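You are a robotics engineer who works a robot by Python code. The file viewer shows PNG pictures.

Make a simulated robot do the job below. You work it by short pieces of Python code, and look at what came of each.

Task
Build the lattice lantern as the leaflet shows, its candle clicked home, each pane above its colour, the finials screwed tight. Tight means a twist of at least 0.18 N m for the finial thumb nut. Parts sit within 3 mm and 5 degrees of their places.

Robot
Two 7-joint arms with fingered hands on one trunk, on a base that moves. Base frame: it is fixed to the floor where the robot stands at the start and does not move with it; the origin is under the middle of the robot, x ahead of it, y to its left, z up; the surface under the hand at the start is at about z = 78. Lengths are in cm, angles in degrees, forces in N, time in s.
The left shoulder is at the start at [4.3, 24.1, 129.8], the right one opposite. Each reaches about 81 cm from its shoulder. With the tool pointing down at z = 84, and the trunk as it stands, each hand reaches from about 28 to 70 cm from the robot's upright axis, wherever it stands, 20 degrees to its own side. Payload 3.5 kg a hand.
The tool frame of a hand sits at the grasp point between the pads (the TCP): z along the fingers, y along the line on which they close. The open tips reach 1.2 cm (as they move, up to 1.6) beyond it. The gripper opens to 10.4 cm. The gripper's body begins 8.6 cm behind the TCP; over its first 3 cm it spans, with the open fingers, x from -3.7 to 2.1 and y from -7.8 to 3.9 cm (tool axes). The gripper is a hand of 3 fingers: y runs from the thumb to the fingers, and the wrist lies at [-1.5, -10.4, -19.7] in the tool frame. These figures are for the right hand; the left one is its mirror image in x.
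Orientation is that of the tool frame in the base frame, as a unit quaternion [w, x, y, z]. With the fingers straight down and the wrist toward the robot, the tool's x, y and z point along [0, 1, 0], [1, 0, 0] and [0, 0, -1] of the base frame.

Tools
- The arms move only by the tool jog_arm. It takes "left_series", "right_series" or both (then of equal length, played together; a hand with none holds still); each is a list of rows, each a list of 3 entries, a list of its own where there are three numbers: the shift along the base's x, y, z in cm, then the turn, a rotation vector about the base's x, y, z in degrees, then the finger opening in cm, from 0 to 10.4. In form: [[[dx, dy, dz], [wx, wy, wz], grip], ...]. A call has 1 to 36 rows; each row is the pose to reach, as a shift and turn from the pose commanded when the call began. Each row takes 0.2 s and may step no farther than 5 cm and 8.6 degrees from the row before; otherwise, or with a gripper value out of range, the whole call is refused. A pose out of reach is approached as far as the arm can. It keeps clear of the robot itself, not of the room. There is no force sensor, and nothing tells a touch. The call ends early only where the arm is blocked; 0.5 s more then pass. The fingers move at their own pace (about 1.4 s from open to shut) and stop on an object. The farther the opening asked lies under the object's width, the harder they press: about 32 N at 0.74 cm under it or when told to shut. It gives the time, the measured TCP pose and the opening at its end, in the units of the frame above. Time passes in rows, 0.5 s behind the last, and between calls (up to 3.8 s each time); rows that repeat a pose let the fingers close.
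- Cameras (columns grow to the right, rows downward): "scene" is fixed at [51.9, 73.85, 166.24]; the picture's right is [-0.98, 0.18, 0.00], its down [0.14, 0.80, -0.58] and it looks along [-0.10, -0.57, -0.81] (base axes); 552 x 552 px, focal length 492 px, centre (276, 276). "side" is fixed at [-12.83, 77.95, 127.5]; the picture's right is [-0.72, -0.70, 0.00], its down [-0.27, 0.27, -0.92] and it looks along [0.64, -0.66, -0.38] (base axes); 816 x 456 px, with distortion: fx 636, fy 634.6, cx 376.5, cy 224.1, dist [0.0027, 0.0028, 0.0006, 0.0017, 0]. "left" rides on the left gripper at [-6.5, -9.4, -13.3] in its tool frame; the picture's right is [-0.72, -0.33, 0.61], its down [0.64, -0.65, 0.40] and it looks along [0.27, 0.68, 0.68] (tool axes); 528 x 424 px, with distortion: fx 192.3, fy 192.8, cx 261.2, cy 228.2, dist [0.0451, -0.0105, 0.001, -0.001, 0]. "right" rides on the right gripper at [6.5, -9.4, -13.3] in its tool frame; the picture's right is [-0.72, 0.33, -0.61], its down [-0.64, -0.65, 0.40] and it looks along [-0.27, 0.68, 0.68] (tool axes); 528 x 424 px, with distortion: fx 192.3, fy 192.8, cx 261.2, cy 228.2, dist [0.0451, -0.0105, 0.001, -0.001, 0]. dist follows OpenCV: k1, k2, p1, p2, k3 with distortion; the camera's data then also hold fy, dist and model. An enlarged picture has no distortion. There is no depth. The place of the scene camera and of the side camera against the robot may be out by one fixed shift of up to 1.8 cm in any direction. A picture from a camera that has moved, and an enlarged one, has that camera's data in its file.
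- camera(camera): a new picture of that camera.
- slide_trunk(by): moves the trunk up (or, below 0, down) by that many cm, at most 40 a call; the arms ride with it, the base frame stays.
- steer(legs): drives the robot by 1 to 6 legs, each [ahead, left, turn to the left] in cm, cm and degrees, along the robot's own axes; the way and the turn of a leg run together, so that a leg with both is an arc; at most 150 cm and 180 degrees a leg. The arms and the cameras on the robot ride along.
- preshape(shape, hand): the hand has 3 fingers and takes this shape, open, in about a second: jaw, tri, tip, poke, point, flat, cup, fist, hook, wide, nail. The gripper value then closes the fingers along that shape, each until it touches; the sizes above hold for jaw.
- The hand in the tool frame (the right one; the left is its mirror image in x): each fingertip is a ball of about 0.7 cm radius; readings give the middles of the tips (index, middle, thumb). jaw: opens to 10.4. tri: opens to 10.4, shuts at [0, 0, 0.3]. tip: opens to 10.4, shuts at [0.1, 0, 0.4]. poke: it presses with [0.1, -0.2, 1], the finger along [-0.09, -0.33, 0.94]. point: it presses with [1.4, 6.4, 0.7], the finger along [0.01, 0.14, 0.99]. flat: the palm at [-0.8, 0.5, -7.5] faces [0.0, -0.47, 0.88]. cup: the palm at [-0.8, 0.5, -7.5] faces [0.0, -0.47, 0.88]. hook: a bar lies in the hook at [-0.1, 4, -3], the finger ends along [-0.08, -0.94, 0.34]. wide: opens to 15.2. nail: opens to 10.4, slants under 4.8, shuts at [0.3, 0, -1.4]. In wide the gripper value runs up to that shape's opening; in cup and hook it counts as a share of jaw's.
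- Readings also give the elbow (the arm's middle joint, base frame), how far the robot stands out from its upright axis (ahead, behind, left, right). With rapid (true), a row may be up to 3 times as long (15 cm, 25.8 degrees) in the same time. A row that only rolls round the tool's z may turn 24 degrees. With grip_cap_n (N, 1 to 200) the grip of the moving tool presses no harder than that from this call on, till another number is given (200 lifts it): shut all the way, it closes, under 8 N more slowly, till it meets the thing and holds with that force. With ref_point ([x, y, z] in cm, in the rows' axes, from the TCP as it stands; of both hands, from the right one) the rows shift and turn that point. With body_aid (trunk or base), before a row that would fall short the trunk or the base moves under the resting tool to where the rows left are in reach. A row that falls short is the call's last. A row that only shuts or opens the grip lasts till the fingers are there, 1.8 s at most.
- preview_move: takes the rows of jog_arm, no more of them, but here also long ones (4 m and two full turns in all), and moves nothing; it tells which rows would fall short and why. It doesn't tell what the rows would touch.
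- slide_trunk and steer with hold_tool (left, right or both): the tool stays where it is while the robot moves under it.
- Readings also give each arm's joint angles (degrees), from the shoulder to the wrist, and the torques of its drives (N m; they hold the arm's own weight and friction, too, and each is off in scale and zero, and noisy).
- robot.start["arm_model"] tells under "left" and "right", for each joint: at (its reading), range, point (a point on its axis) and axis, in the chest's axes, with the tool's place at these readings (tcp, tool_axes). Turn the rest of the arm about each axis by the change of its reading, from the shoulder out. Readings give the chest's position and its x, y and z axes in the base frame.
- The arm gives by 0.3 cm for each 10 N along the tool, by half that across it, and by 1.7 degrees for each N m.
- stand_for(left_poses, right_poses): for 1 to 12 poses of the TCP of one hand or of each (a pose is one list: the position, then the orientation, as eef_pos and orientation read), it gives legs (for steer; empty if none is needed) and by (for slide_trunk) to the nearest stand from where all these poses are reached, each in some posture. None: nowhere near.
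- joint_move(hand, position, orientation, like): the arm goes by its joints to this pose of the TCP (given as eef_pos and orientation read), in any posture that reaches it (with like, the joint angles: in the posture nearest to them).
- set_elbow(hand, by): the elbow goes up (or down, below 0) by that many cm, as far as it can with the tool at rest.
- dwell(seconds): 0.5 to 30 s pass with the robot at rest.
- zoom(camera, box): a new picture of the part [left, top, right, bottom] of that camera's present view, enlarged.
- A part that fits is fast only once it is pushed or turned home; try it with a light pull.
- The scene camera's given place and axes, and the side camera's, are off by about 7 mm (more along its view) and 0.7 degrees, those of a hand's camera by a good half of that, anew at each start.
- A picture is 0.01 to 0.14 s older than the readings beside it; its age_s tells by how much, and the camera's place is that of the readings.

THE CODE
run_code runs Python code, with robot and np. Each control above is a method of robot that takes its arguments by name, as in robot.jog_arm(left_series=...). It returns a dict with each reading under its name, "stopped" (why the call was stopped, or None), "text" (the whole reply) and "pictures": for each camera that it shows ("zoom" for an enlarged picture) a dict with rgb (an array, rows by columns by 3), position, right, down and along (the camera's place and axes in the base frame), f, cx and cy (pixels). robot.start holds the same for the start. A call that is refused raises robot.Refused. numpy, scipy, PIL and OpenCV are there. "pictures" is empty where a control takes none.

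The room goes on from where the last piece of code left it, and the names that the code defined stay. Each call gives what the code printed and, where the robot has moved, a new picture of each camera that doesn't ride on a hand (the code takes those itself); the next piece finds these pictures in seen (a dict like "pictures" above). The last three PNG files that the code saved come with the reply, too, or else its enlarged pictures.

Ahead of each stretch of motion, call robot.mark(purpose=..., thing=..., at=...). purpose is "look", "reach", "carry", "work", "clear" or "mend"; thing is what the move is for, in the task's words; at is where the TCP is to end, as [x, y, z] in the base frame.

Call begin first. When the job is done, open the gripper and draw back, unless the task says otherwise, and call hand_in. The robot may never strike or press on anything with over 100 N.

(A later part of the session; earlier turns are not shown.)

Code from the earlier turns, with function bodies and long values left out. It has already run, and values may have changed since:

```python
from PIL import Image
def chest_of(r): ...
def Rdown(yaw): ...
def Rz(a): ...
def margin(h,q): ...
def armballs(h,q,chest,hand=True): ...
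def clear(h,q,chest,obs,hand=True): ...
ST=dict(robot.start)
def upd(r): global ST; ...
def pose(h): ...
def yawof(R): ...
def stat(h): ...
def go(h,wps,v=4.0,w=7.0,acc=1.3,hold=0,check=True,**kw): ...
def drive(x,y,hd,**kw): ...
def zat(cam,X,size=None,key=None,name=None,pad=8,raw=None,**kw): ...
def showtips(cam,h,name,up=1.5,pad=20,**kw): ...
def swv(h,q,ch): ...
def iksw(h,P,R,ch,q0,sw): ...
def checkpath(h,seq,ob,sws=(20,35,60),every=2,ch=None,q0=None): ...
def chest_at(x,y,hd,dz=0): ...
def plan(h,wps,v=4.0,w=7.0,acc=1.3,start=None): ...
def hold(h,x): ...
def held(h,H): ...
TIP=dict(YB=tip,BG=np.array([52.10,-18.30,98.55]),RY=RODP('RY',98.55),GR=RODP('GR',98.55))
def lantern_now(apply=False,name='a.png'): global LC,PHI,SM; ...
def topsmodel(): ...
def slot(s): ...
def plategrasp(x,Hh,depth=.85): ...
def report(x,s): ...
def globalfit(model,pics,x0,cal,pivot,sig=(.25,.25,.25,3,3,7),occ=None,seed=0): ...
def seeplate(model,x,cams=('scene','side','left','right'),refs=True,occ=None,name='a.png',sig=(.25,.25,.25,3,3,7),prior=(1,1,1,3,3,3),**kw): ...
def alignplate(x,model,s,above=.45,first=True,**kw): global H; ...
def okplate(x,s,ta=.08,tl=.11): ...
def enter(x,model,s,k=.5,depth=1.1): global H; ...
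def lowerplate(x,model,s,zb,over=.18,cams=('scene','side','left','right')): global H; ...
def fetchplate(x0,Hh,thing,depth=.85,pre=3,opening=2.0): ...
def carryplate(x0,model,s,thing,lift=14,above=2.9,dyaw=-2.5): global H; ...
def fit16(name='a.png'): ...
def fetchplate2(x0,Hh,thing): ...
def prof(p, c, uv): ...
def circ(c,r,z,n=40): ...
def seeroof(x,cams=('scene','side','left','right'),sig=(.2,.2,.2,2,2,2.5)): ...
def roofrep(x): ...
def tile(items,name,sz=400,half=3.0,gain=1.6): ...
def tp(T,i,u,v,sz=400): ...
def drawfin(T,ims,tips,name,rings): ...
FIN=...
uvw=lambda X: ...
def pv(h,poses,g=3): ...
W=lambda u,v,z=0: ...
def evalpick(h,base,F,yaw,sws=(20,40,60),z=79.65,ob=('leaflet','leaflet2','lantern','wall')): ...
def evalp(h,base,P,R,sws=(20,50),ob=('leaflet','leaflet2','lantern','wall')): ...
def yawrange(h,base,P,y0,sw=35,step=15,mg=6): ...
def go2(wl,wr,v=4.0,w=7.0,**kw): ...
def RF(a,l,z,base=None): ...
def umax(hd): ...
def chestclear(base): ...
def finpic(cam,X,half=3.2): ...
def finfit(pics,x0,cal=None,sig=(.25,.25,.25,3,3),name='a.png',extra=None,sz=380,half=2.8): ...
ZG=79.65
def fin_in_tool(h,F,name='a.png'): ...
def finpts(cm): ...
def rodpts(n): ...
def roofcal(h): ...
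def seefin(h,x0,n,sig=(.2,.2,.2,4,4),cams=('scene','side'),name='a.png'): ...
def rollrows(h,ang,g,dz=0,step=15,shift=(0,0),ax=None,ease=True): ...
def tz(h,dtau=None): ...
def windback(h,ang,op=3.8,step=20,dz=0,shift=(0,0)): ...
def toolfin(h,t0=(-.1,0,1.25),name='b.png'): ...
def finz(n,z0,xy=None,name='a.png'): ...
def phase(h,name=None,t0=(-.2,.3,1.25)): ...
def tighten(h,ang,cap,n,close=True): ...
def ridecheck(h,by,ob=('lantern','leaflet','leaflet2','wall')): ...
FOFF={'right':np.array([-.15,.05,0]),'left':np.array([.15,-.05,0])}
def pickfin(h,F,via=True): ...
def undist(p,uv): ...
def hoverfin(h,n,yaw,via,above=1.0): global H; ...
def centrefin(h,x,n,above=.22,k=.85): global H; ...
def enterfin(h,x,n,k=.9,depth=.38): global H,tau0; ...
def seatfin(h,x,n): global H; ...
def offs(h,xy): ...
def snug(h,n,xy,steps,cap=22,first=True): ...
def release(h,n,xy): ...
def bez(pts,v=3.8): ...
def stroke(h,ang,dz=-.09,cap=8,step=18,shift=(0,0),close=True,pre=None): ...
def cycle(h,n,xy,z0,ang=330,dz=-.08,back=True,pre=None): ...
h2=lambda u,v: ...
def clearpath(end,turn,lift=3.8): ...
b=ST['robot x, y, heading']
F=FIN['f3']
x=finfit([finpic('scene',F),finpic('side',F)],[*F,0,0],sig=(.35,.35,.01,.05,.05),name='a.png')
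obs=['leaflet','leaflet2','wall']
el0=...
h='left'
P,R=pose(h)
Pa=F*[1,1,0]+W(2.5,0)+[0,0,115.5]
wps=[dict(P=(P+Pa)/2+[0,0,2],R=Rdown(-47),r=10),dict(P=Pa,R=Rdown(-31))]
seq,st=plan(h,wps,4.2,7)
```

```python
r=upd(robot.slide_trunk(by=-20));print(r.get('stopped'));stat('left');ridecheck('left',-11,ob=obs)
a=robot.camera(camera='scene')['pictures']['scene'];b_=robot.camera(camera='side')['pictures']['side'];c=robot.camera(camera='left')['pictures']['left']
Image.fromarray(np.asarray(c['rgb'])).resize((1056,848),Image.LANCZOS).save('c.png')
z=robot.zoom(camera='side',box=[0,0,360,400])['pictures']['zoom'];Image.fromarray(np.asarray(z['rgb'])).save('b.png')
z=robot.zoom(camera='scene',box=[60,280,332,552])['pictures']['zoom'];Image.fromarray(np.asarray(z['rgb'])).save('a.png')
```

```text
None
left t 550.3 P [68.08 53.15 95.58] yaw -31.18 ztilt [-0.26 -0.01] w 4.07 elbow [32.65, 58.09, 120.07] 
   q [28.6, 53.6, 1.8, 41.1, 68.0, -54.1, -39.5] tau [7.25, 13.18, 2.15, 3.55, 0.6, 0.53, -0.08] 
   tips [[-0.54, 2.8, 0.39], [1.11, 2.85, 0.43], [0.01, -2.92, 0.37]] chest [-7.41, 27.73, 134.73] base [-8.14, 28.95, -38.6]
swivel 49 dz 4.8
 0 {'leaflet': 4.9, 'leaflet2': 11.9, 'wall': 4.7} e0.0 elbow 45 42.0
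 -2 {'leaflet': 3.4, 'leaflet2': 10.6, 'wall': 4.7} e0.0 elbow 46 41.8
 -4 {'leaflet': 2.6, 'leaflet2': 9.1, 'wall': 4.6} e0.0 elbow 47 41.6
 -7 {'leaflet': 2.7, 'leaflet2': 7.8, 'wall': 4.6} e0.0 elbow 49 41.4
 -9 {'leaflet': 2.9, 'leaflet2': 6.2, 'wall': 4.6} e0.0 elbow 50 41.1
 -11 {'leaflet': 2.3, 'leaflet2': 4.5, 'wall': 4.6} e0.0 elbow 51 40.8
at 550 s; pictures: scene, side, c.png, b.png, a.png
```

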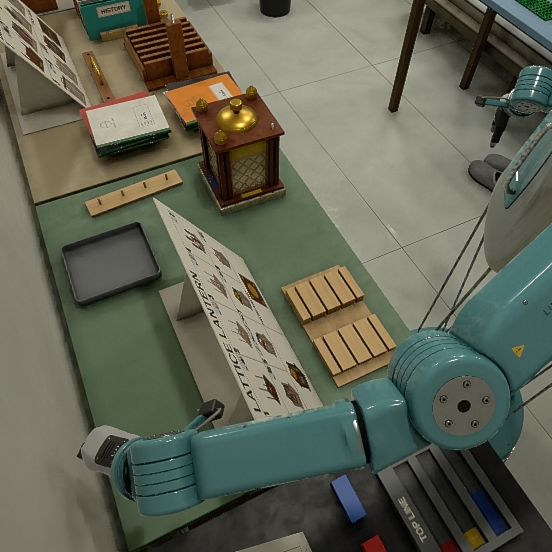

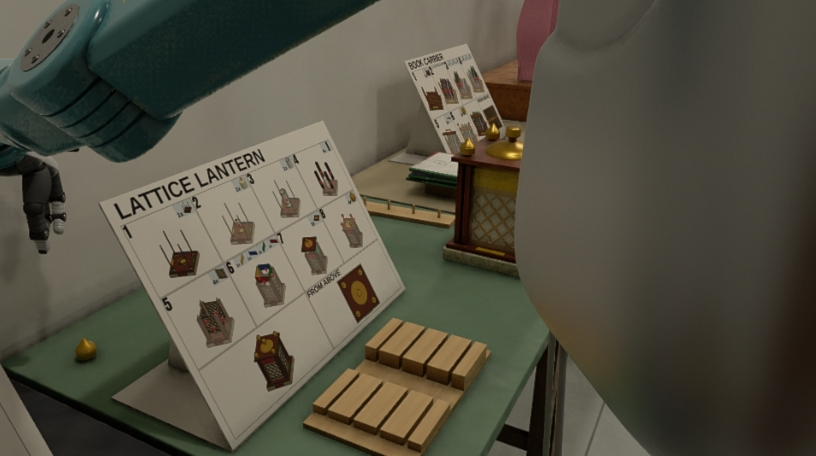

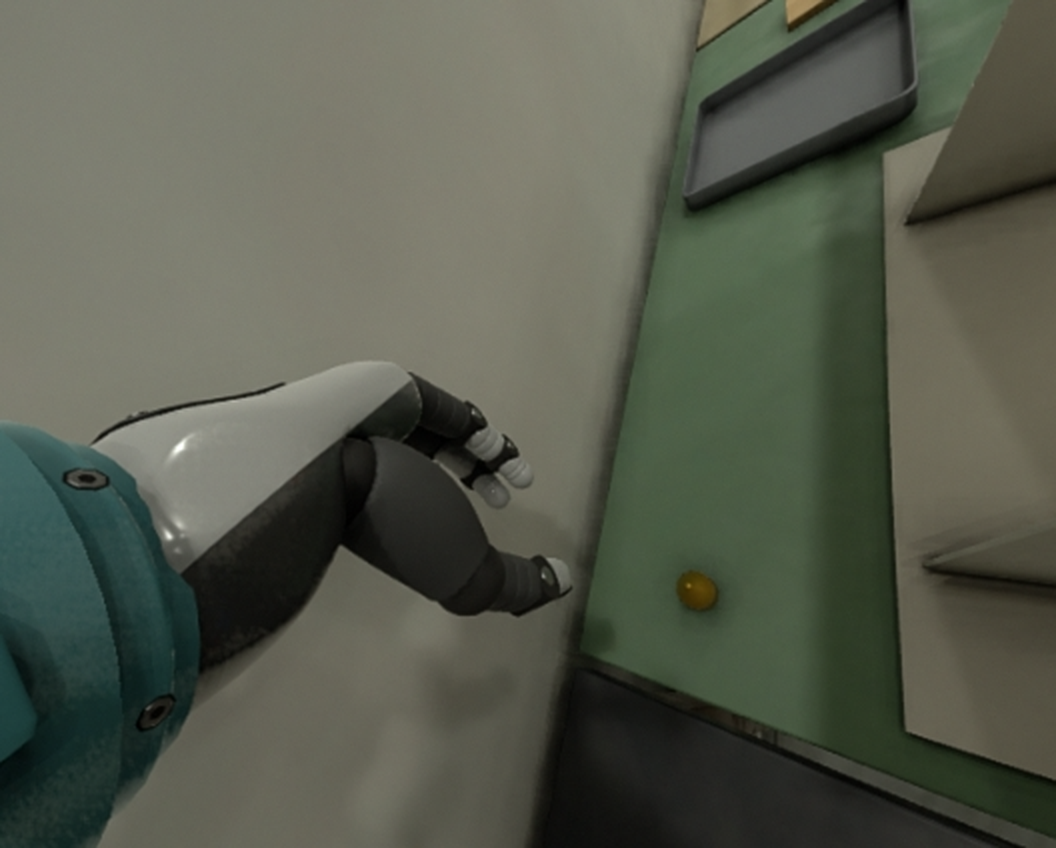

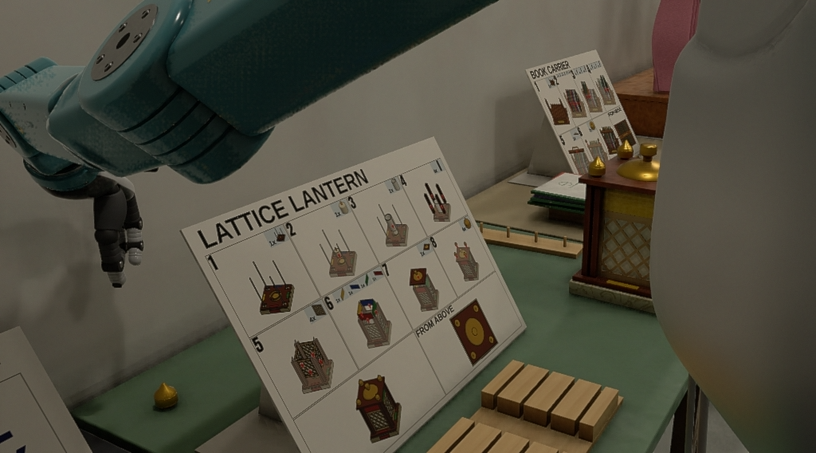

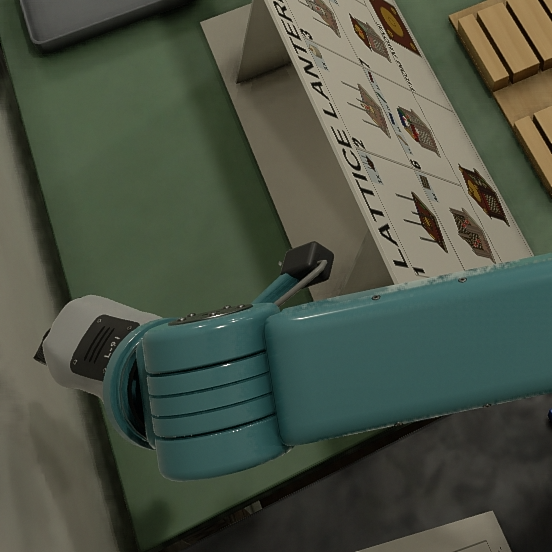

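```python
h='left';P,R=pose(h);b=ST['robot x, y, heading'];q=np.array(ST['left_joint angles']);ok=True
for sw in(25,35,50):
    o=[]
    for d in(-4,-7,-9,-11):
        c=chest_at(*b,4.8+d);q2,e=iksw(h,P+[0,0,d],R,c,q,sw);cl=clear(h,q2,c,obs);o.append(cl['leaflet'])
    print(sw,o);ok&=min(o)>1.0
if ok:
    r=upd(robot.slide_trunk(by=-11));print(r.get('stopped'));stat('left');q=np.array(ST['left_joint angles']);print('swivel',swv(h,q,chest_of(ST)),clear(h,q,chest_of(ST),obs))
    x,t=fin_in_tool('left',F,name='c.png')
    z=robot.zoom(camera='side',box=[0,0,360,400])['pictures']['zoom'];Image.fromarray(np.asarray(z['rgb'])).save('b.png')
    z=robot.zoom(camera='scene',box=[60,280,332,552])['pictures']['zoom'];Image.fromarray(np.asarray(z['rgb'])).save('a.png')
```

```text
25 [2.7, 2.4, 1.4, 1.1]
35 [2.7, 2.9, 2.0, 1.6]
50 [2.7, 2.9, 2.9, 2.4]
None
left t 552.2 P [68.15 53.26 84.53] yaw -30.92 ztilt [-0.21  0.14] w 4.07 elbow [32.67, 57.85, 107.59] 
   q [23.3, 52.1, 13.2, 49.2, 63.1, -57.4, -37.4] tau [6.63, 13.8, 2.39, 3.73, 0.62, 0.58, -0.07] 
   tips [[-0.54, 2.8, 0.39], [1.11, 2.85, 0.43], [0.01, -2.92, 0.37]] chest [-5.54, 26.36, 123.98] base [-8.14, 28.95, -38.6]
swivel 45.221836969922855 {'leaflet': 1.8, 'leaflet2': 4.7, 'wall': 4.5}
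finial [65.51 52.21 78.22 -0.01 -0.  ] score 0.083
band centre in tool [-2.26 -1.71  5.27]
at 552 s; pictures: scene, side, c.png, b.png, a.png
```

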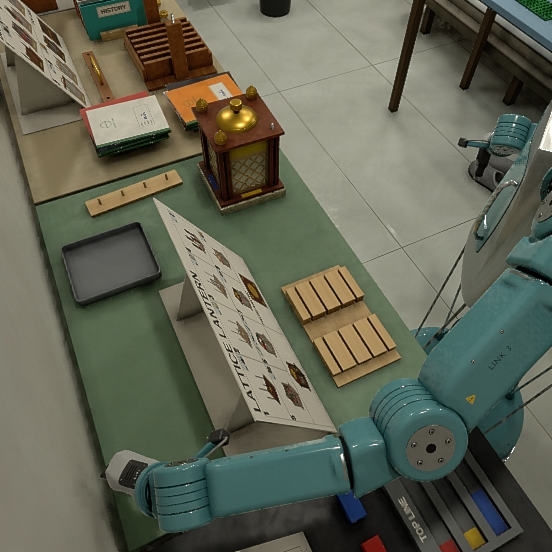

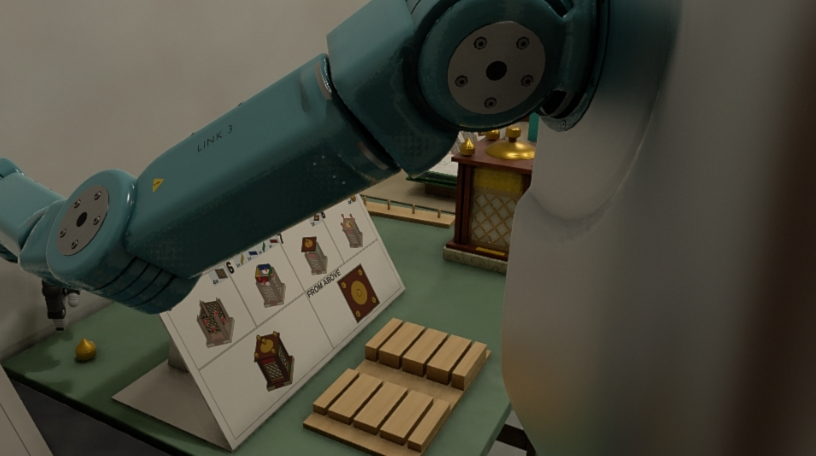

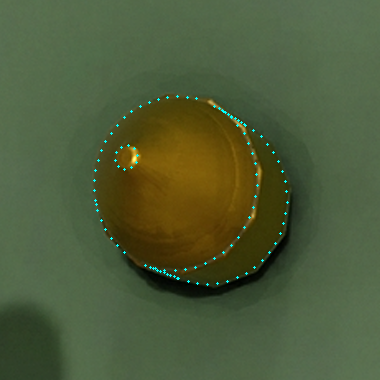

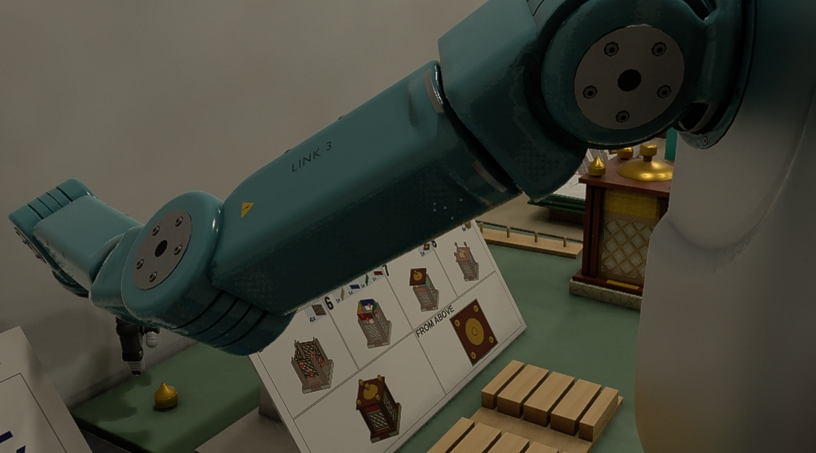

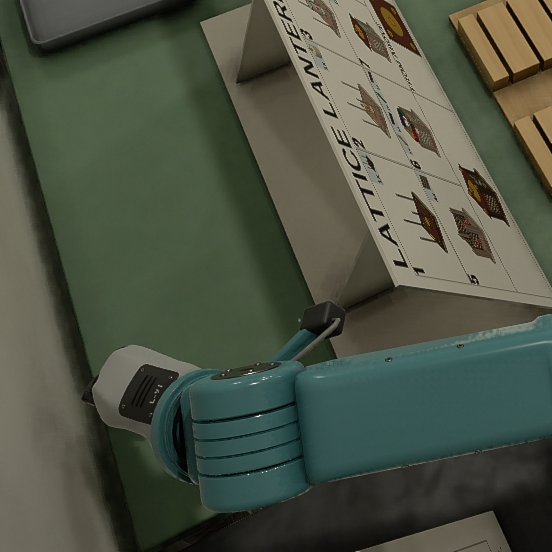

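```python
h='left';F2=np.array([65.54,52.27,78.22]);P,R=pose(h);Pg=F2*[1,1,0]+[0,0,ZG]-R@FOFF[h];q=np.array(ST['left_joint angles']);ch=chest_of(ST)
for Pq in(Pg+[0,0,2.8],Pg):
    for sw in(35,45,55):
        q2,e=iksw(h,Pq,R,ch,q,sw);print(Pq,sw,clear(h,q2,ch,obs))
robot.mark(purpose='reach',thing='finial',at=Pg.tolist())
ok=pickfin(h,F2);print(ok);q=np.array(ST['left_joint angles']);print('swivel',swv(h,q,chest_of(ST)),clear(h,q,chest_of(ST),obs))
z=robot.zoom(camera='scene',box=[60,280,332,552])['pictures']['zoom'];Image.fromarray(np.asarray(z['rgb'])).save('a.png')
```

```text
[65.51 52.12 82.45] 35 {'leaflet': 1.2, 'leaflet2': 3.8, 'wall': 7.4}
[65.51 52.12 82.45] 45 {'leaflet': 1.7, 'leaflet2': 3.8, 'wall': 7.4}
[65.51 52.12 82.45] 55 {'leaflet': 1.9, 'leaflet2': 3.8, 'wall': 7.4}
[65.51 52.12 79.65] 35 {'leaflet': 1.2, 'leaflet2': 2.8, 'wall': 7.4}
[65.51 52.12 79.65] 45 {'leaflet': 1.6, 'leaflet2': 2.8, 'wall': 7.4}
[65.51 52.12 79.65] 55 {'leaflet': 1.9, 'leaflet2': 2.8, 'wall': 7.4}
rows 7 err [ 0.   -0.06  0.04] [-0.16  0.04  0.  ]
finial [65.76 52.23 78.22 -0.01  0.  ] score 0.077
band centre in tool [0.28 0.13 0.42]
left t 555.3 P [65.52 52.08 79.71] yaw -30.92 ztilt [-0.21  0.14] w 2.01 elbow [29.76, 57.88, 104.81] 
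   q [16.0, 47.7, 15.0, 52.8, 62.8, -52.0, -36.8] tau [5.7, 13.67, 2.87, 3.81, 0.56, 0.51, -0.05] 
   tips [[-0.65, 1.55, 0.42], [1.19, 1.71, 0.36], [0.0, -1.7, 0.2]] chest [-5.5, 26.34, 123.97] base [-8.14, 28.95, -38.6]
True
swivel 47.30517829052254 {'leaflet': 1.6, 'leaflet2': 3.0, 'wall': 7.2}
at 555 s; pictures: scene, side, b.png, c.png, a.png
```

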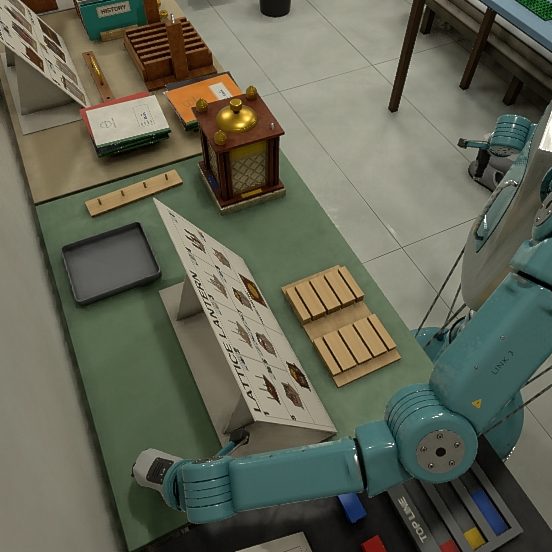

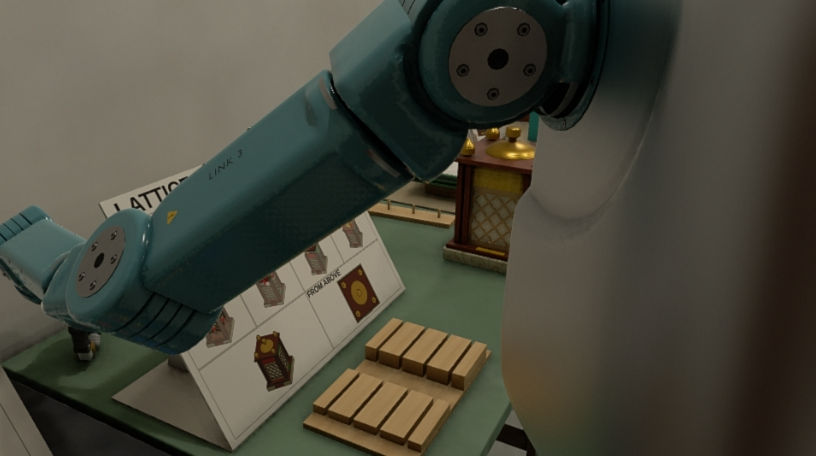

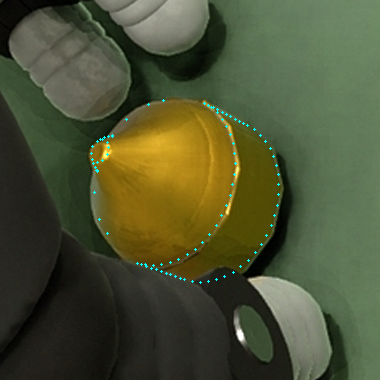

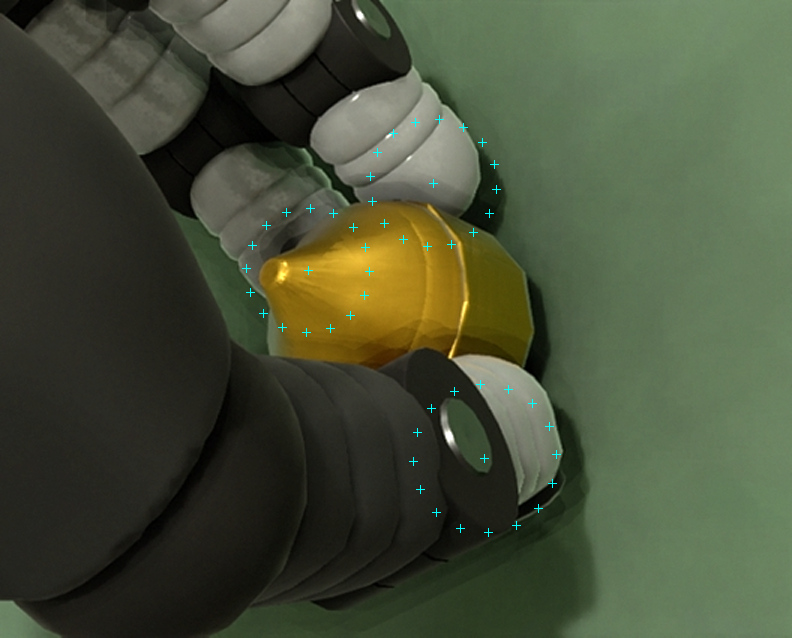

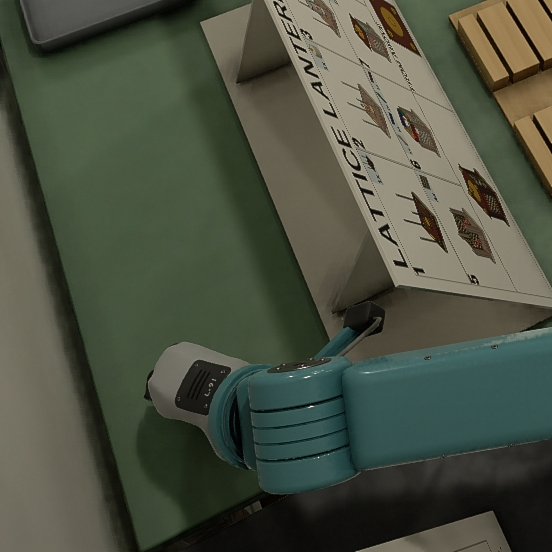

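```python
h='left';P,R=pose(h);Pup=np.array([68.15,53.26,84.5])
robot.mark(purpose='carry',thing='finial',at=(TIP['RY']+[0,0,2.3]).tolist())
go(h,[dict(P=P+[0,0,2.6],r=1.2,v=1.0),dict(P=Pup)],v=1.6);stat(h);t=toolfin(h,t0=(.25,0,1.4),name='b.png')
def los(cam,T,B):
    d=T-cam;L=np.linalg.norm(d);d=d/L;s=np.clip((B[:,:3]-cam)@d,0,L-3);return round(float((np.linalg.norm(B[:,:3]-cam-s[:,None]*d,axis=1)-B[:,3]).min()),1)
T=TIP['RY']+[0,0,.3]
for u,v,hd in[(5,-5,-20),(6,5,-35),(0,0,-30),(0,-10,-15),(-5,-19,2),(0,-19,-5),(3,-12,-25),(0,-5,-38)]:
  for dz in(15,25):
    Bq=W(u,v);base=(Bq[0],Bq[1],hd,dz);yr=yawrange(h,base,T,0,sw=45)
    ch=chest_at(*base);q,e=iksw(h,T+[0,0,2],Rdown(15),ch,[30,15,-20,90,10,-80,0],45);Bl=armballs(h,q,ch,hand=False)
    print((u,v,hd,dz),yr,'e%.1f'%e,'los',los(np.array([51.9,73.85,166.24]),T,Bl),los(np.array([-12.83,77.95,127.5]),T,Bl),'right hand',uvw(RF(18,-36,83+dz,base[:3])),'rod in robot',(Rz(-hd)@(T-[*Bq[:2],0])).round(0))
```

```text
rows 6 err [ 0.18 -0.01 -0.02] [0. 0. 0.]
left t 557.0 P [68.33 53.25 84.48] yaw -30.92 ztilt [-0.21  0.14] w 2.01 elbow [32.34, 57.63, 107.31] 
   q [23.9, 52.1, 13.0, 48.2, 63.3, -57.2, -38.3] tau [6.46, 14.91, 2.42, 4.18, 0.49, 0.61, 0.04] 
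   tips [[-0.65, 1.55, 0.42], [1.19, 1.71, 0.36], [0.0, -1.7, 0.2]] chest [-5.5, 26.34, 123.97] base [-8.14, 28.95, -38.6]
foot in tool by hand camera [0.5 0.1 1.4]
(5, -5, -20, 15) [15, -210] e0.0 los 3.6 11.1 right hand [ -0.8 -44.8  98. ] rod in robot [32.  4. 99.]
(5, -5, -20, 25) [75, -180] e0.0 los 8.9 13.1 right hand [ -0.8 -44.8 108. ] rod in robot [32.  4. 99.]
(6, 5, -35, 15) [15, -210] e0.0 los 1.6 12.6 right hand [ -9.9 -32.   98. ] rod in robot [37.  5. 99.]
(6, 5, -35, 25) [45, -165] e0.0 los 8.3 13.1 right hand [ -9.9 -32.  108. ] rod in robot [37.  5. 99.]
(0, 0, -30, 15) [30, -210] e0.0 los 5.8 10.2 right hand [-12.6 -38.2  98. ] rod in robot [38.  9. 99.]
(0, 0, -30, 25) [75, -165] e0.0 los 11.0 13.1 right hand [-12.6 -38.2 108. ] rod in robot [38.  9. 99.]
(0, -10, -15, 15) [30, -210] e0.0 los 9.3 8.0 right hand [ -2.3 -50.2  98. ] rod in robot [34.  8. 99.]
(0, -10, -15, 25) [105, -180] e0.0 los 12.3 13.1 right hand [ -2.3 -50.2 108. ] rod in robot [34.  8. 99.]
(-5, -19, 2, 15) [60, -210] e0.0 los 12.3 8.3 right hand [  4.5 -58.1  98. ] rod in robot [38.  7. 99.]
(-5, -19, 2, 25) [90, -120] e0.0 los 12.3 13.1 right hand [  4.5 -58.1 108. ] rod in robot [38.  7. 99.]
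(0, -19, -5, 15) [30, -210] e0.0 los 12.3 6.6 right hand [  4.7 -59.   98. ] rod in robot [32. 10. 99.]
(0, -19, -5, 25) [90, -210] e0.0 los 12.3 13.1 right hand [  4.7 -59.  108. ] rod in robot [32. 10. 99.]
(3, -12, -25, 15) [0, 0] e0.0 los 2.8 11.2 right hand [ -6.3 -51.2  98. ] rod in robot [28. 13. 99.]
(3, -12, -25, 25) [60, 0] e0.0 los 8.0 13.1 right hand [ -6.3 -51.2 108. ] rod in robot [28. 13. 99.]
(0, -5, -38, 15) [15, -210] e0.1 los 2.4 11.3 right hand [-17.8 -41.1  98. ] rod in robot [32. 17. 99.]
(0, -5, -38, 25) [75, -210] e0.0 los 7.7 13.1 right hand [-17.8 -41.1 108. ] rod in robot [32. 17. 99.]
at 557 s; pictures: scene, side, b.png
```

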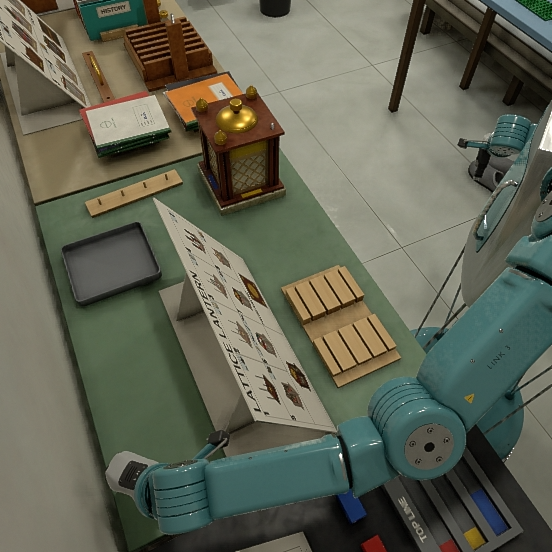

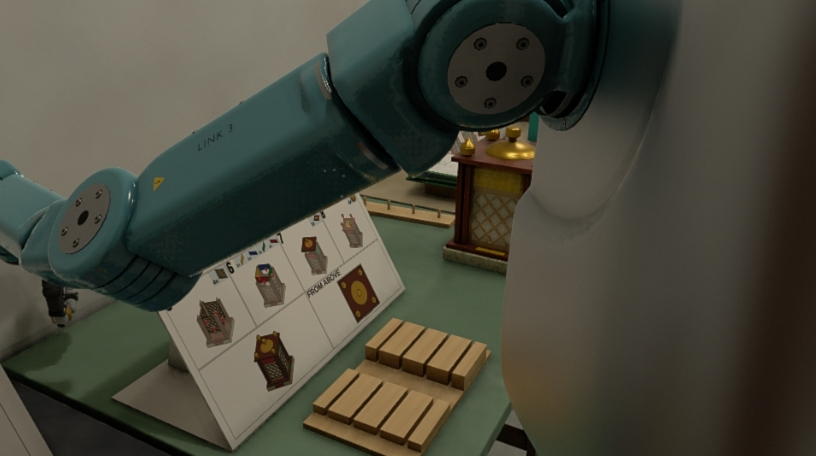

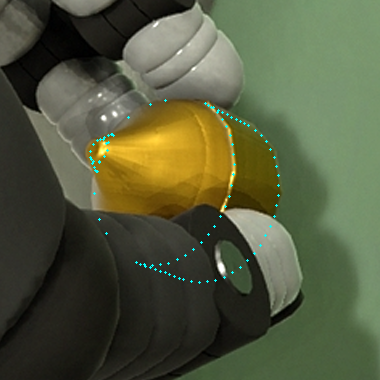

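```python
h='left';T=TIP['RY']+[0,0,.3]
for u,v,hd in[(0,0,-38),(0,-3,-35),(0,-6,-30),(-3,-6,-30),(3,0,-35),(0,-10,-25),(-3,-12,-20)]:
  o=[]
  for dz in(19,22,25):
    Bq=W(u,v);base=(Bq[0],Bq[1],hd,dz);yr=yawrange(h,base,T,0,sw=45,step=17);o.append((dz,yr,yr[0]-yr[1]))
  print((u,v,hd),o,(Rz(-hd)@(T-[*Bq[:2],0])).round(0))
print([j['range'] for j in robot.start['arm_model']['left']['joints']] if 'joints' in robot.start['arm_model']['left'] else robot.start['arm_model']['left'])
```

```text
(0, 0, -38) [(19, [51, -238], 289), (22, [51, -238], 289), (25, [85, -187], 272)] [36. 14. 99.]
(0, -3, -35) [(19, [51, -238], 289), (22, [51, -238], 289), (25, [85, -221], 306)] [35. 14. 99.]
(0, -6, -30) [(19, [51, -238], 289), (22, [51, -238], 289), (25, [85, -238], 323)] [34. 13. 99.]
(-3, -6, -30) [(19, [51, -238], 289), (22, [68, -238], 306), (25, [102, -204], 306)] [36. 15. 99.]
(3, 0, -35) [(19, [51, -238], 289), (22, [51, -238], 289), (25, [85, -187], 272)] [35. 10. 99.]
(0, -10, -25) [(19, [34, -238], 272), (22, [51, -238], 289), (25, [68, -238], 306)] [32. 13. 99.]
(-3, -12, -20) [(19, [68, -238], 306), (22, [68, -221], 289), (25, [102, -221], 323)] [34. 14. 99.]
{'at': [12.55, 9.79, -18.13, 142.8, -0.28, -113.12, 20.42], 'range': [[-66.0, 170.0], [-23.0, 147.0], [-147.0, 147.0], [2.0, 144.0], [-164.0, 164.0], [-115.0, 115.0], [-172.0, 172.0]], 'point': [[2.0, 17.35, 0.0], [2.0, 24.05, 0.0], [3.94, 25.59, -8.7], [11.15, 28.3, -28.57], [17.22, 25.03, -22.22], [24.74, 18.96, -5.95], [28.32, 18.96, -10.12]], 'axis': [[0.0, -1.0, 0.0], [0.9761, 0.0, 0.2172], [-0.214, -0.1701, 0.9619], [-0.2687, -0.9365, -0.2253], [-0.3973, 0.3209, -0.8597], [-0.2644, -0.9372, -0.2276], [-0.6522, -0.0001, 0.7581]], 'slides': [False, False, False, False, False, False, False], 'tcp': [36.43, 17.45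, -24.96], 'tool_axes': [[-0.0002, 1.0, 0.0], [0.9979, 0.0002, 0.0646], [0.0646, 0.0, -0.9979]]}
at 557 s; pictures: none, as the robot has not moved
```

```python
h='left';ridecheck(h,31,ob=obs)
r=upd(robot.slide_trunk(by=31));print(r.get('stopped'));stat(h);assert not r.get('stopped')
P,R=pose(h);hd=ST['robot x, y, heading'][2];Pe=RF(33,17,107);Re=Rdown(hd+45)
wps=[dict(P=P*.45+Pe*.55+[0,0,3],R=Rdown((yawof(R)+hd+45)/2),r=10),dict(P=Pe,R=Re)]
seq,st=plan(h,wps,4.0,7);checkpath(h,seq,obs+['lantern'],sws=(45,70));print([uvw(s[0]).tolist() for s in seq])
```

```text
swivel 45 dz -6.0
 0 {'leaflet': 2.0, 'leaflet2': 4.5, 'wall': 4.4} e0.0 elbow 49 40.8
 6 {'leaflet': 2.8, 'leaflet2': 8.9, 'wall': 4.4} e0.0 elbow 46 41.6
 12 {'leaflet': 6.0, 'leaflet2': 12.4, 'wall': 4.4} e0.0 elbow 42 42.2
 19 {'leaflet': 11.5, 'leaflet2': 15.5, 'wall': 4.4} e0.0 elbow 37 43.6
 25 {'leaflet': 15.7, 'leaflet2': 20.0, 'wall': 4.4} e0.0 elbow 35 45.7
 31 {'leaflet': 20.1, 'leaflet2': 25.2, 'wall': 4.4} e0.0 elbow 35 48.3
None
left t 561.1 P [ 68.16  53.12 115.27] yaw -30.92 ztilt [-0.21  0.14] w 1.86 elbow [32.62, 55.43, 139.87] 
   q [34.2, 48.1, 11.3, 33.6, 55.2, -56.5, -45.1] tau [7.54, 12.51, 1.75, 5.11, 0.6, 0.37, 0.05] 
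   tips [[-0.55, 1.36, 0.42], [1.2, 1.63, 0.36], [0.05, -1.84, 0.28]] chest [-8.38, 28.61, 154.86] base [-8.14, 28.95, -38.6]
45 5/39 10/58 14/53 15/38 16/28 19/25 23/21 26/14 28/12
70 5/39 10/65 14/54 15/38 16/28 19/25 23/21 26/14 28/13
[[78.7, 33.5, 115.2], [76.8, 32.7, 115.1], [73.8, 31.4, 114.9], [70.2, 29.8, 114.7], [66.7, 28.3, 114.5], [63.2, 26.8, 114.3], [59.7, 25.3, 114.0], [56.2, 23.7, 113.5], [52.7, 22.2, 112.9], [49.2, 20.7, 112.1], [45.8, 19.3, 111.1], [42.4, 17.8, 110.1], [39.1, 16.4, 109.0], [36.5, 15.2, 108.1], [34.5, 14.4, 107.5], [33.3, 13.9, 107.1], [32.9, 13.7, 107.0]]
at 561 s; pictures: scene, side
```

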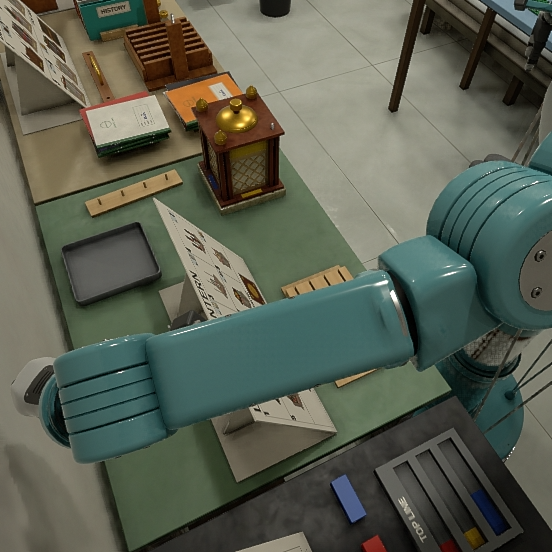

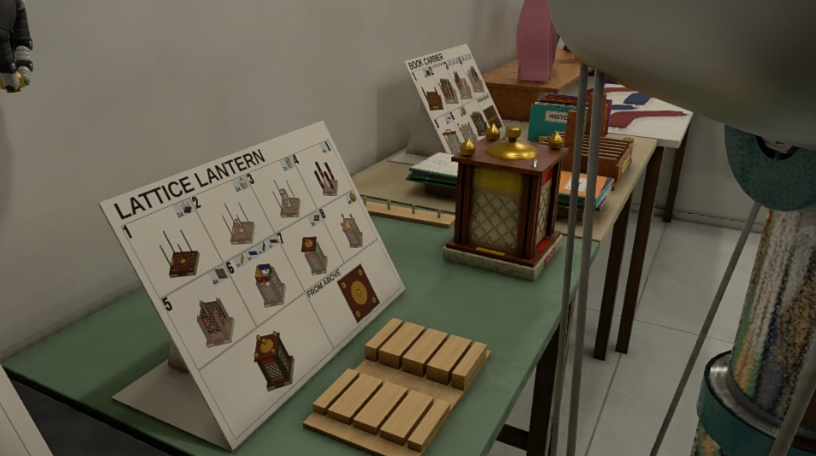

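```python
h='left';showtips(h,h,'c.png');t=toolfin(h,t0=(.3,0,1.4),name='b.png')
P,R=pose(h);p=zat('side',P+[0,0,-.3],size=70,name='a.png')
```

```text
foot in tool by hand camera [0.46 0.   1.39]
at 561 s; pictures: c.png, b.png, a.png
```

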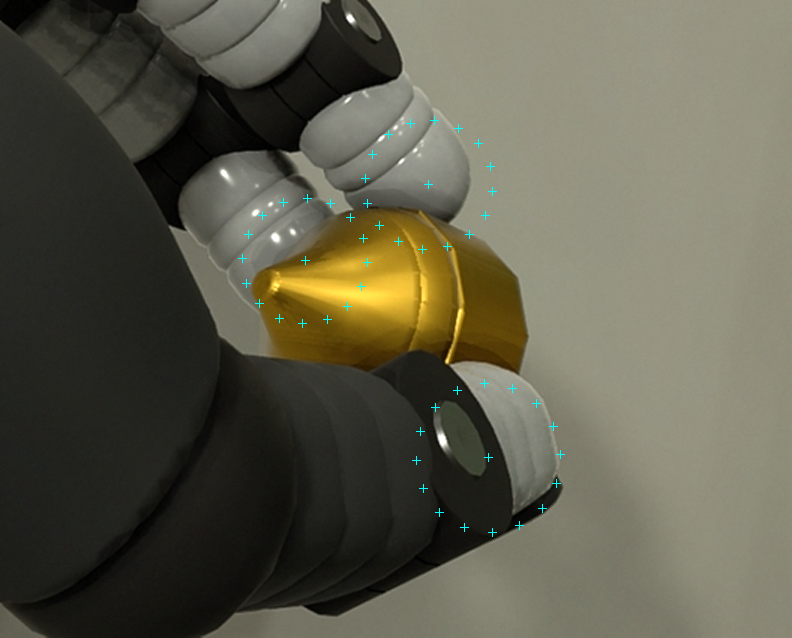

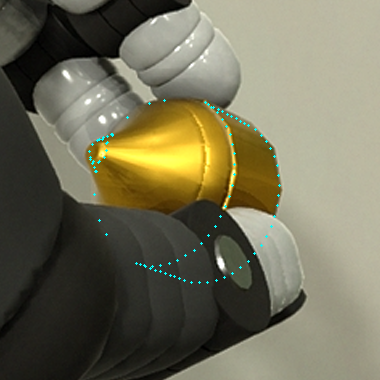

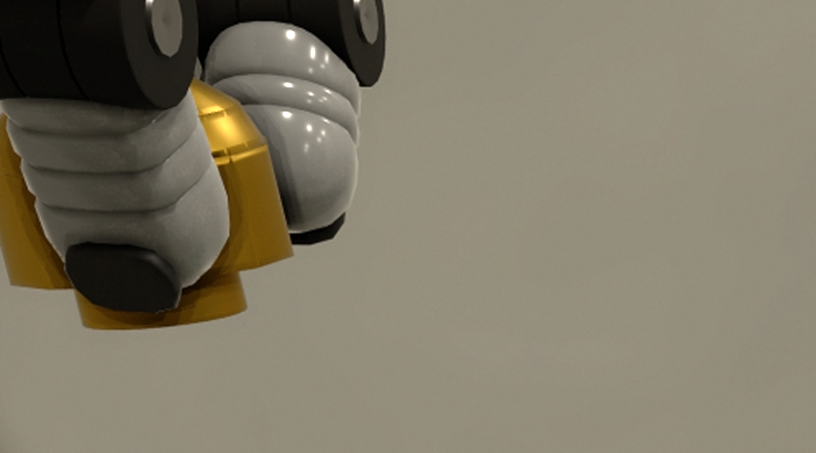

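```python
h='left';go(h,wps,v=4.0);stat(h)
assert ST['left_width']>1.6
Bq=W(0,-6);r=drive(Bq[0],Bq[1],-30);print(r.get('stopped'));stat(h);stat('right');t=toolfin(h,t0=(.4,0,1.4),name='b.png');lantern_now(name=None)
T=TIP['RY']+[0,0,2.3]
print(pv(h,[(T,Rdown(15))]+[(T-[0,0,2],Rdown(y)) for y in range(-15,-256,-30)],g=0))
print(pv(h,[(T,Rdown(15))]+[(T-[0,0,2],Rdown(y)) for y in range(30,121,15)],g=0))
```

```text
rows 17 err [-0.06  0.13  0.05] [ 0.02 -0.32 -0.49]
left t 564.9 P [ 28.2   21.78 107.05] yaw 5.91 ztilt [0.32 0.02] w 1.89 elbow [10.93, 49.29, 124.74] 
   q [-3.6, 11.3, -36.5, 109.5, -30.1, -93.5, 78.7] tau [4.0, -0.94, 0.99, 5.13, -0.68, 0.22, -0.06] 
   tips [[-0.55, 1.36, 0.42], [1.03, 1.61, 0.44], [0.14, -1.69, 0.32]] chest [-8.39, 28.58, 154.91] base [-8.14, 28.95, -38.6]
base [0.54, -6.58, -31.0]
None
left t 567.6 P [ 38.33  -8.44 107.07] yaw 14.38 ztilt [0.23 0.11] w 1.88 elbow [17.44, 16.29, 124.75] 
   q [-3.6, 11.0, -36.3, 109.4, -30.3, -93.7, 78.9] tau [4.24, -0.64, 0.76, 5.19, -0.85, 0.15, -0.02] 
   tips [[-0.55, 1.36, 0.42], [1.12, 1.62, 0.33], [-0.08, -1.71, 0.31]] chest [1.02, -6.64, 155.0] base [0.54, -6.58, -31.0]
right t 567.6 P [ -1.92 -46.86 107.67] yaw -115.07 ztilt [ 0.22 -0.05] w 3.92 elbow [-24.29, -24.72, 128.89] 
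   q [-34.3, 8.5, -1.0, 128.5, 149.4, 93.0, -91.7] tau [-0.73, 1.03, 0.82, 4.23, -0.46, 0.0, -0.05] 
   tips [[0.54, 2.6, 0.4], [-1.12, 2.6, 0.4], [-0.04, -2.69, 0.29]] chest [1.02, -6.64, 155.0] base [0.54, -6.58, -31.0]
foot in tool by hand camera [0.42 0.01 1.4 ]
lantern [ 44.36 -15.3   13.71] moved [-0.   -0.   -0.01] ['Y', 'B'] 0.02
left hand would fall short: row 8, 9, 10 (row 8: the arm would meet the robot's body; short by 0.0 cm and 44.0 degrees; another posture of the arm reaches the last pose; with body_aid the robot looks for a place from which the rows are in reach)
left fingertips at the last pose, as now bent (base frame): [[37.5, -9.5, 98.4], [35.8, -9.7, 98.5], [37.8, -12.6, 98.5]]
every row is in reach
left fingertips at the last pose, as now bent (base frame): [[37.1, -9.5, 98.4], [35.5, -10.2, 98.5], [38.2, -12.4, 98.5]]
at 568 s; pictures: scene, side, b.png
```

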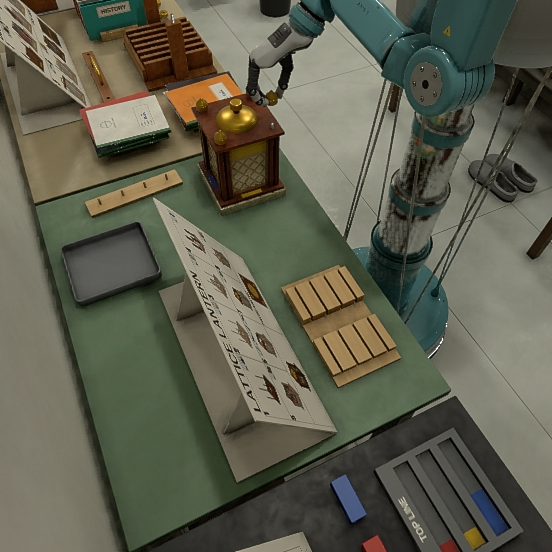

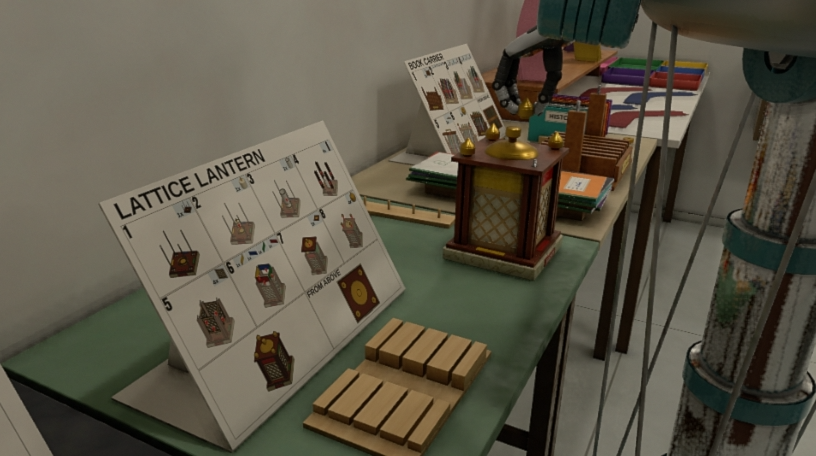

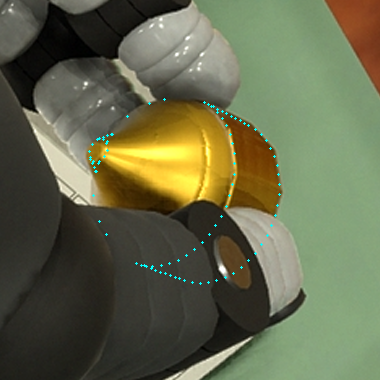

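```python
h='left';n='RY';P,R=pose(h);H=hold(h,np.array([*(P+R@[.35,-.05,1.35]),0,0,0]))
x=finfit([finpic('scene',P+R@H[0]),finpic('side',P+R@H[0])],held(h,H),sig=(.3,.3,.3,4,4),name='b.png');print('foot in tool (fixed cameras)',R.T@(x[:3]-P))
robot.mark(purpose='carry',thing='finial',at=(TIP[n]+[0,0,.6]).tolist())
x=hoverfin(h,n,15,[])
```

```text
finial [ 38.08  -8.15 105.68  -1.74   0.52] score 0.065
foot in tool (fixed cameras) [ 0.34 -0.17  1.39]
rows 7 err [-0.09 -0.04 -0.02] [ 0.11 -0.23 -0.21]
left t 569.2 P [ 37.38 -11.46 100.88] yaw 14.79 ztilt [0.23 0.11] w 1.88 elbow [17.93, 13.79, 124.46] 
   q [0.4, 7.3, -41.3, 91.9, -31.6, -85.9, 89.1] tau [4.01, -2.01, 0.43, 4.86, -0.98, 0.21, 0.03] 
   tips [[-0.55, 1.36, 0.42], [1.12, 1.62, 0.33], [-0.08, -1.71, 0.31]] chest [1.04, -6.59, 154.8] base [0.55, -6.6, -31.0]
finial [ 37.24 -11.16  99.51  -1.61   0.32] score 0.061
foot - rod tip [-0.07 -0.11  0.96] tilt [-1.6  0.3] foot in tool [ 0.32 -0.06  1.37] axis in tool [1.5 1. ]
at 569 s; pictures: scene, side, b.png, c.png, a.png
```

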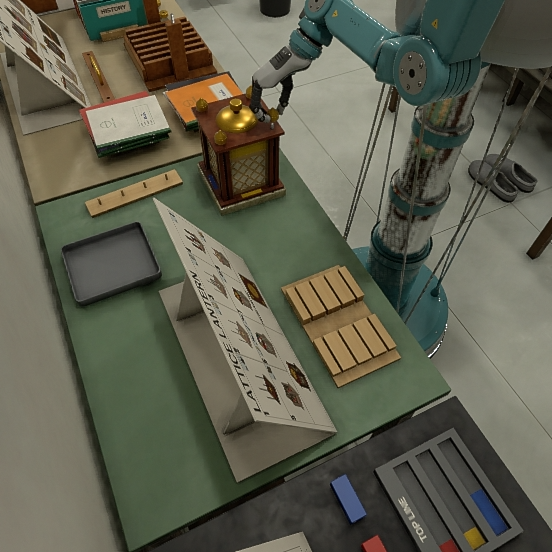

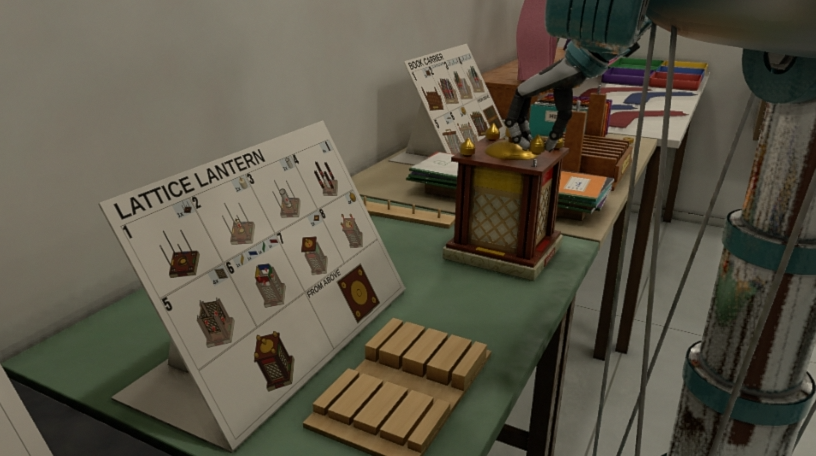

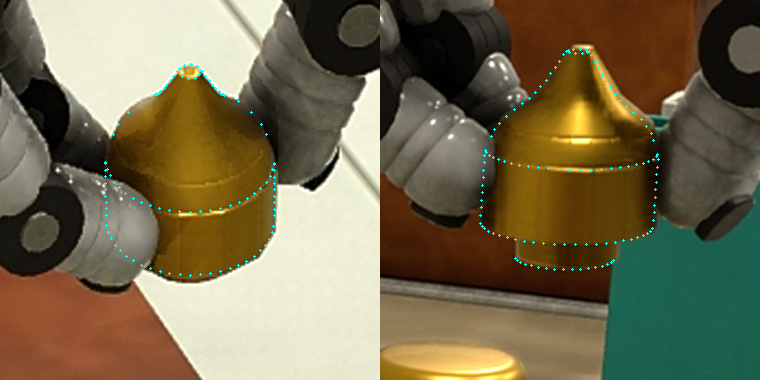

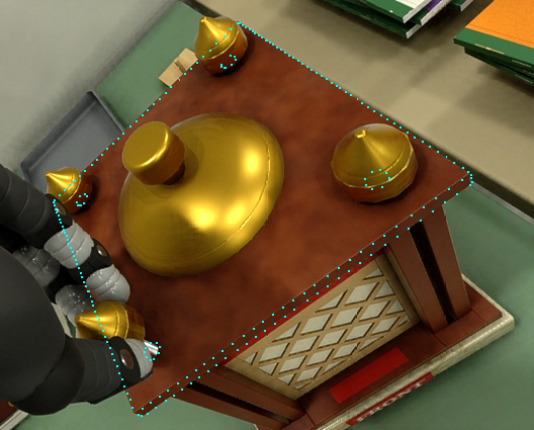

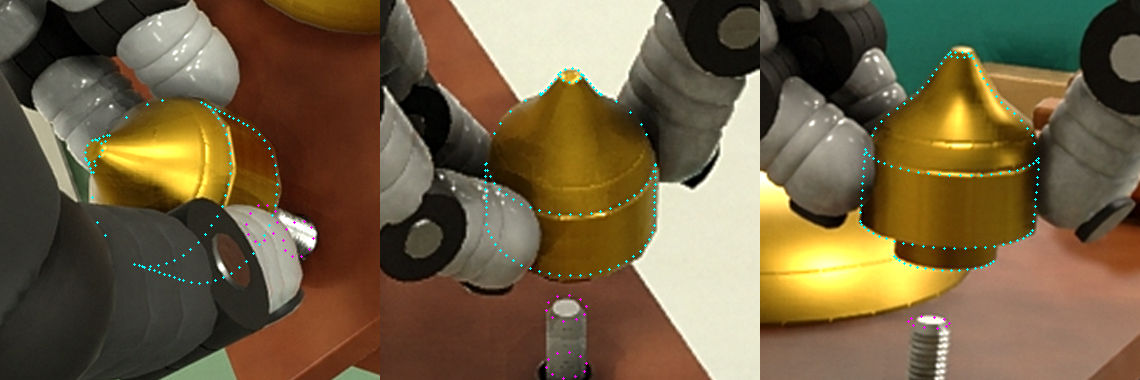

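```python
x=centrefin('left',x,'RY')
```

```text
rows 4 err [-0.05  0.02  0.06] [0. 0. 0.]
finial [ 37.38 -11.2   98.85  -2.48  -0.42] score 0.061
foot - rod tip [ 0.07 -0.14  0.3 ] tilt [-2.5 -0.4] foot in tool [0.18 0.01 1.35] axis in tool [2.6 0.5]
at 570 s; pictures: scene, side, c.png, a.png
```

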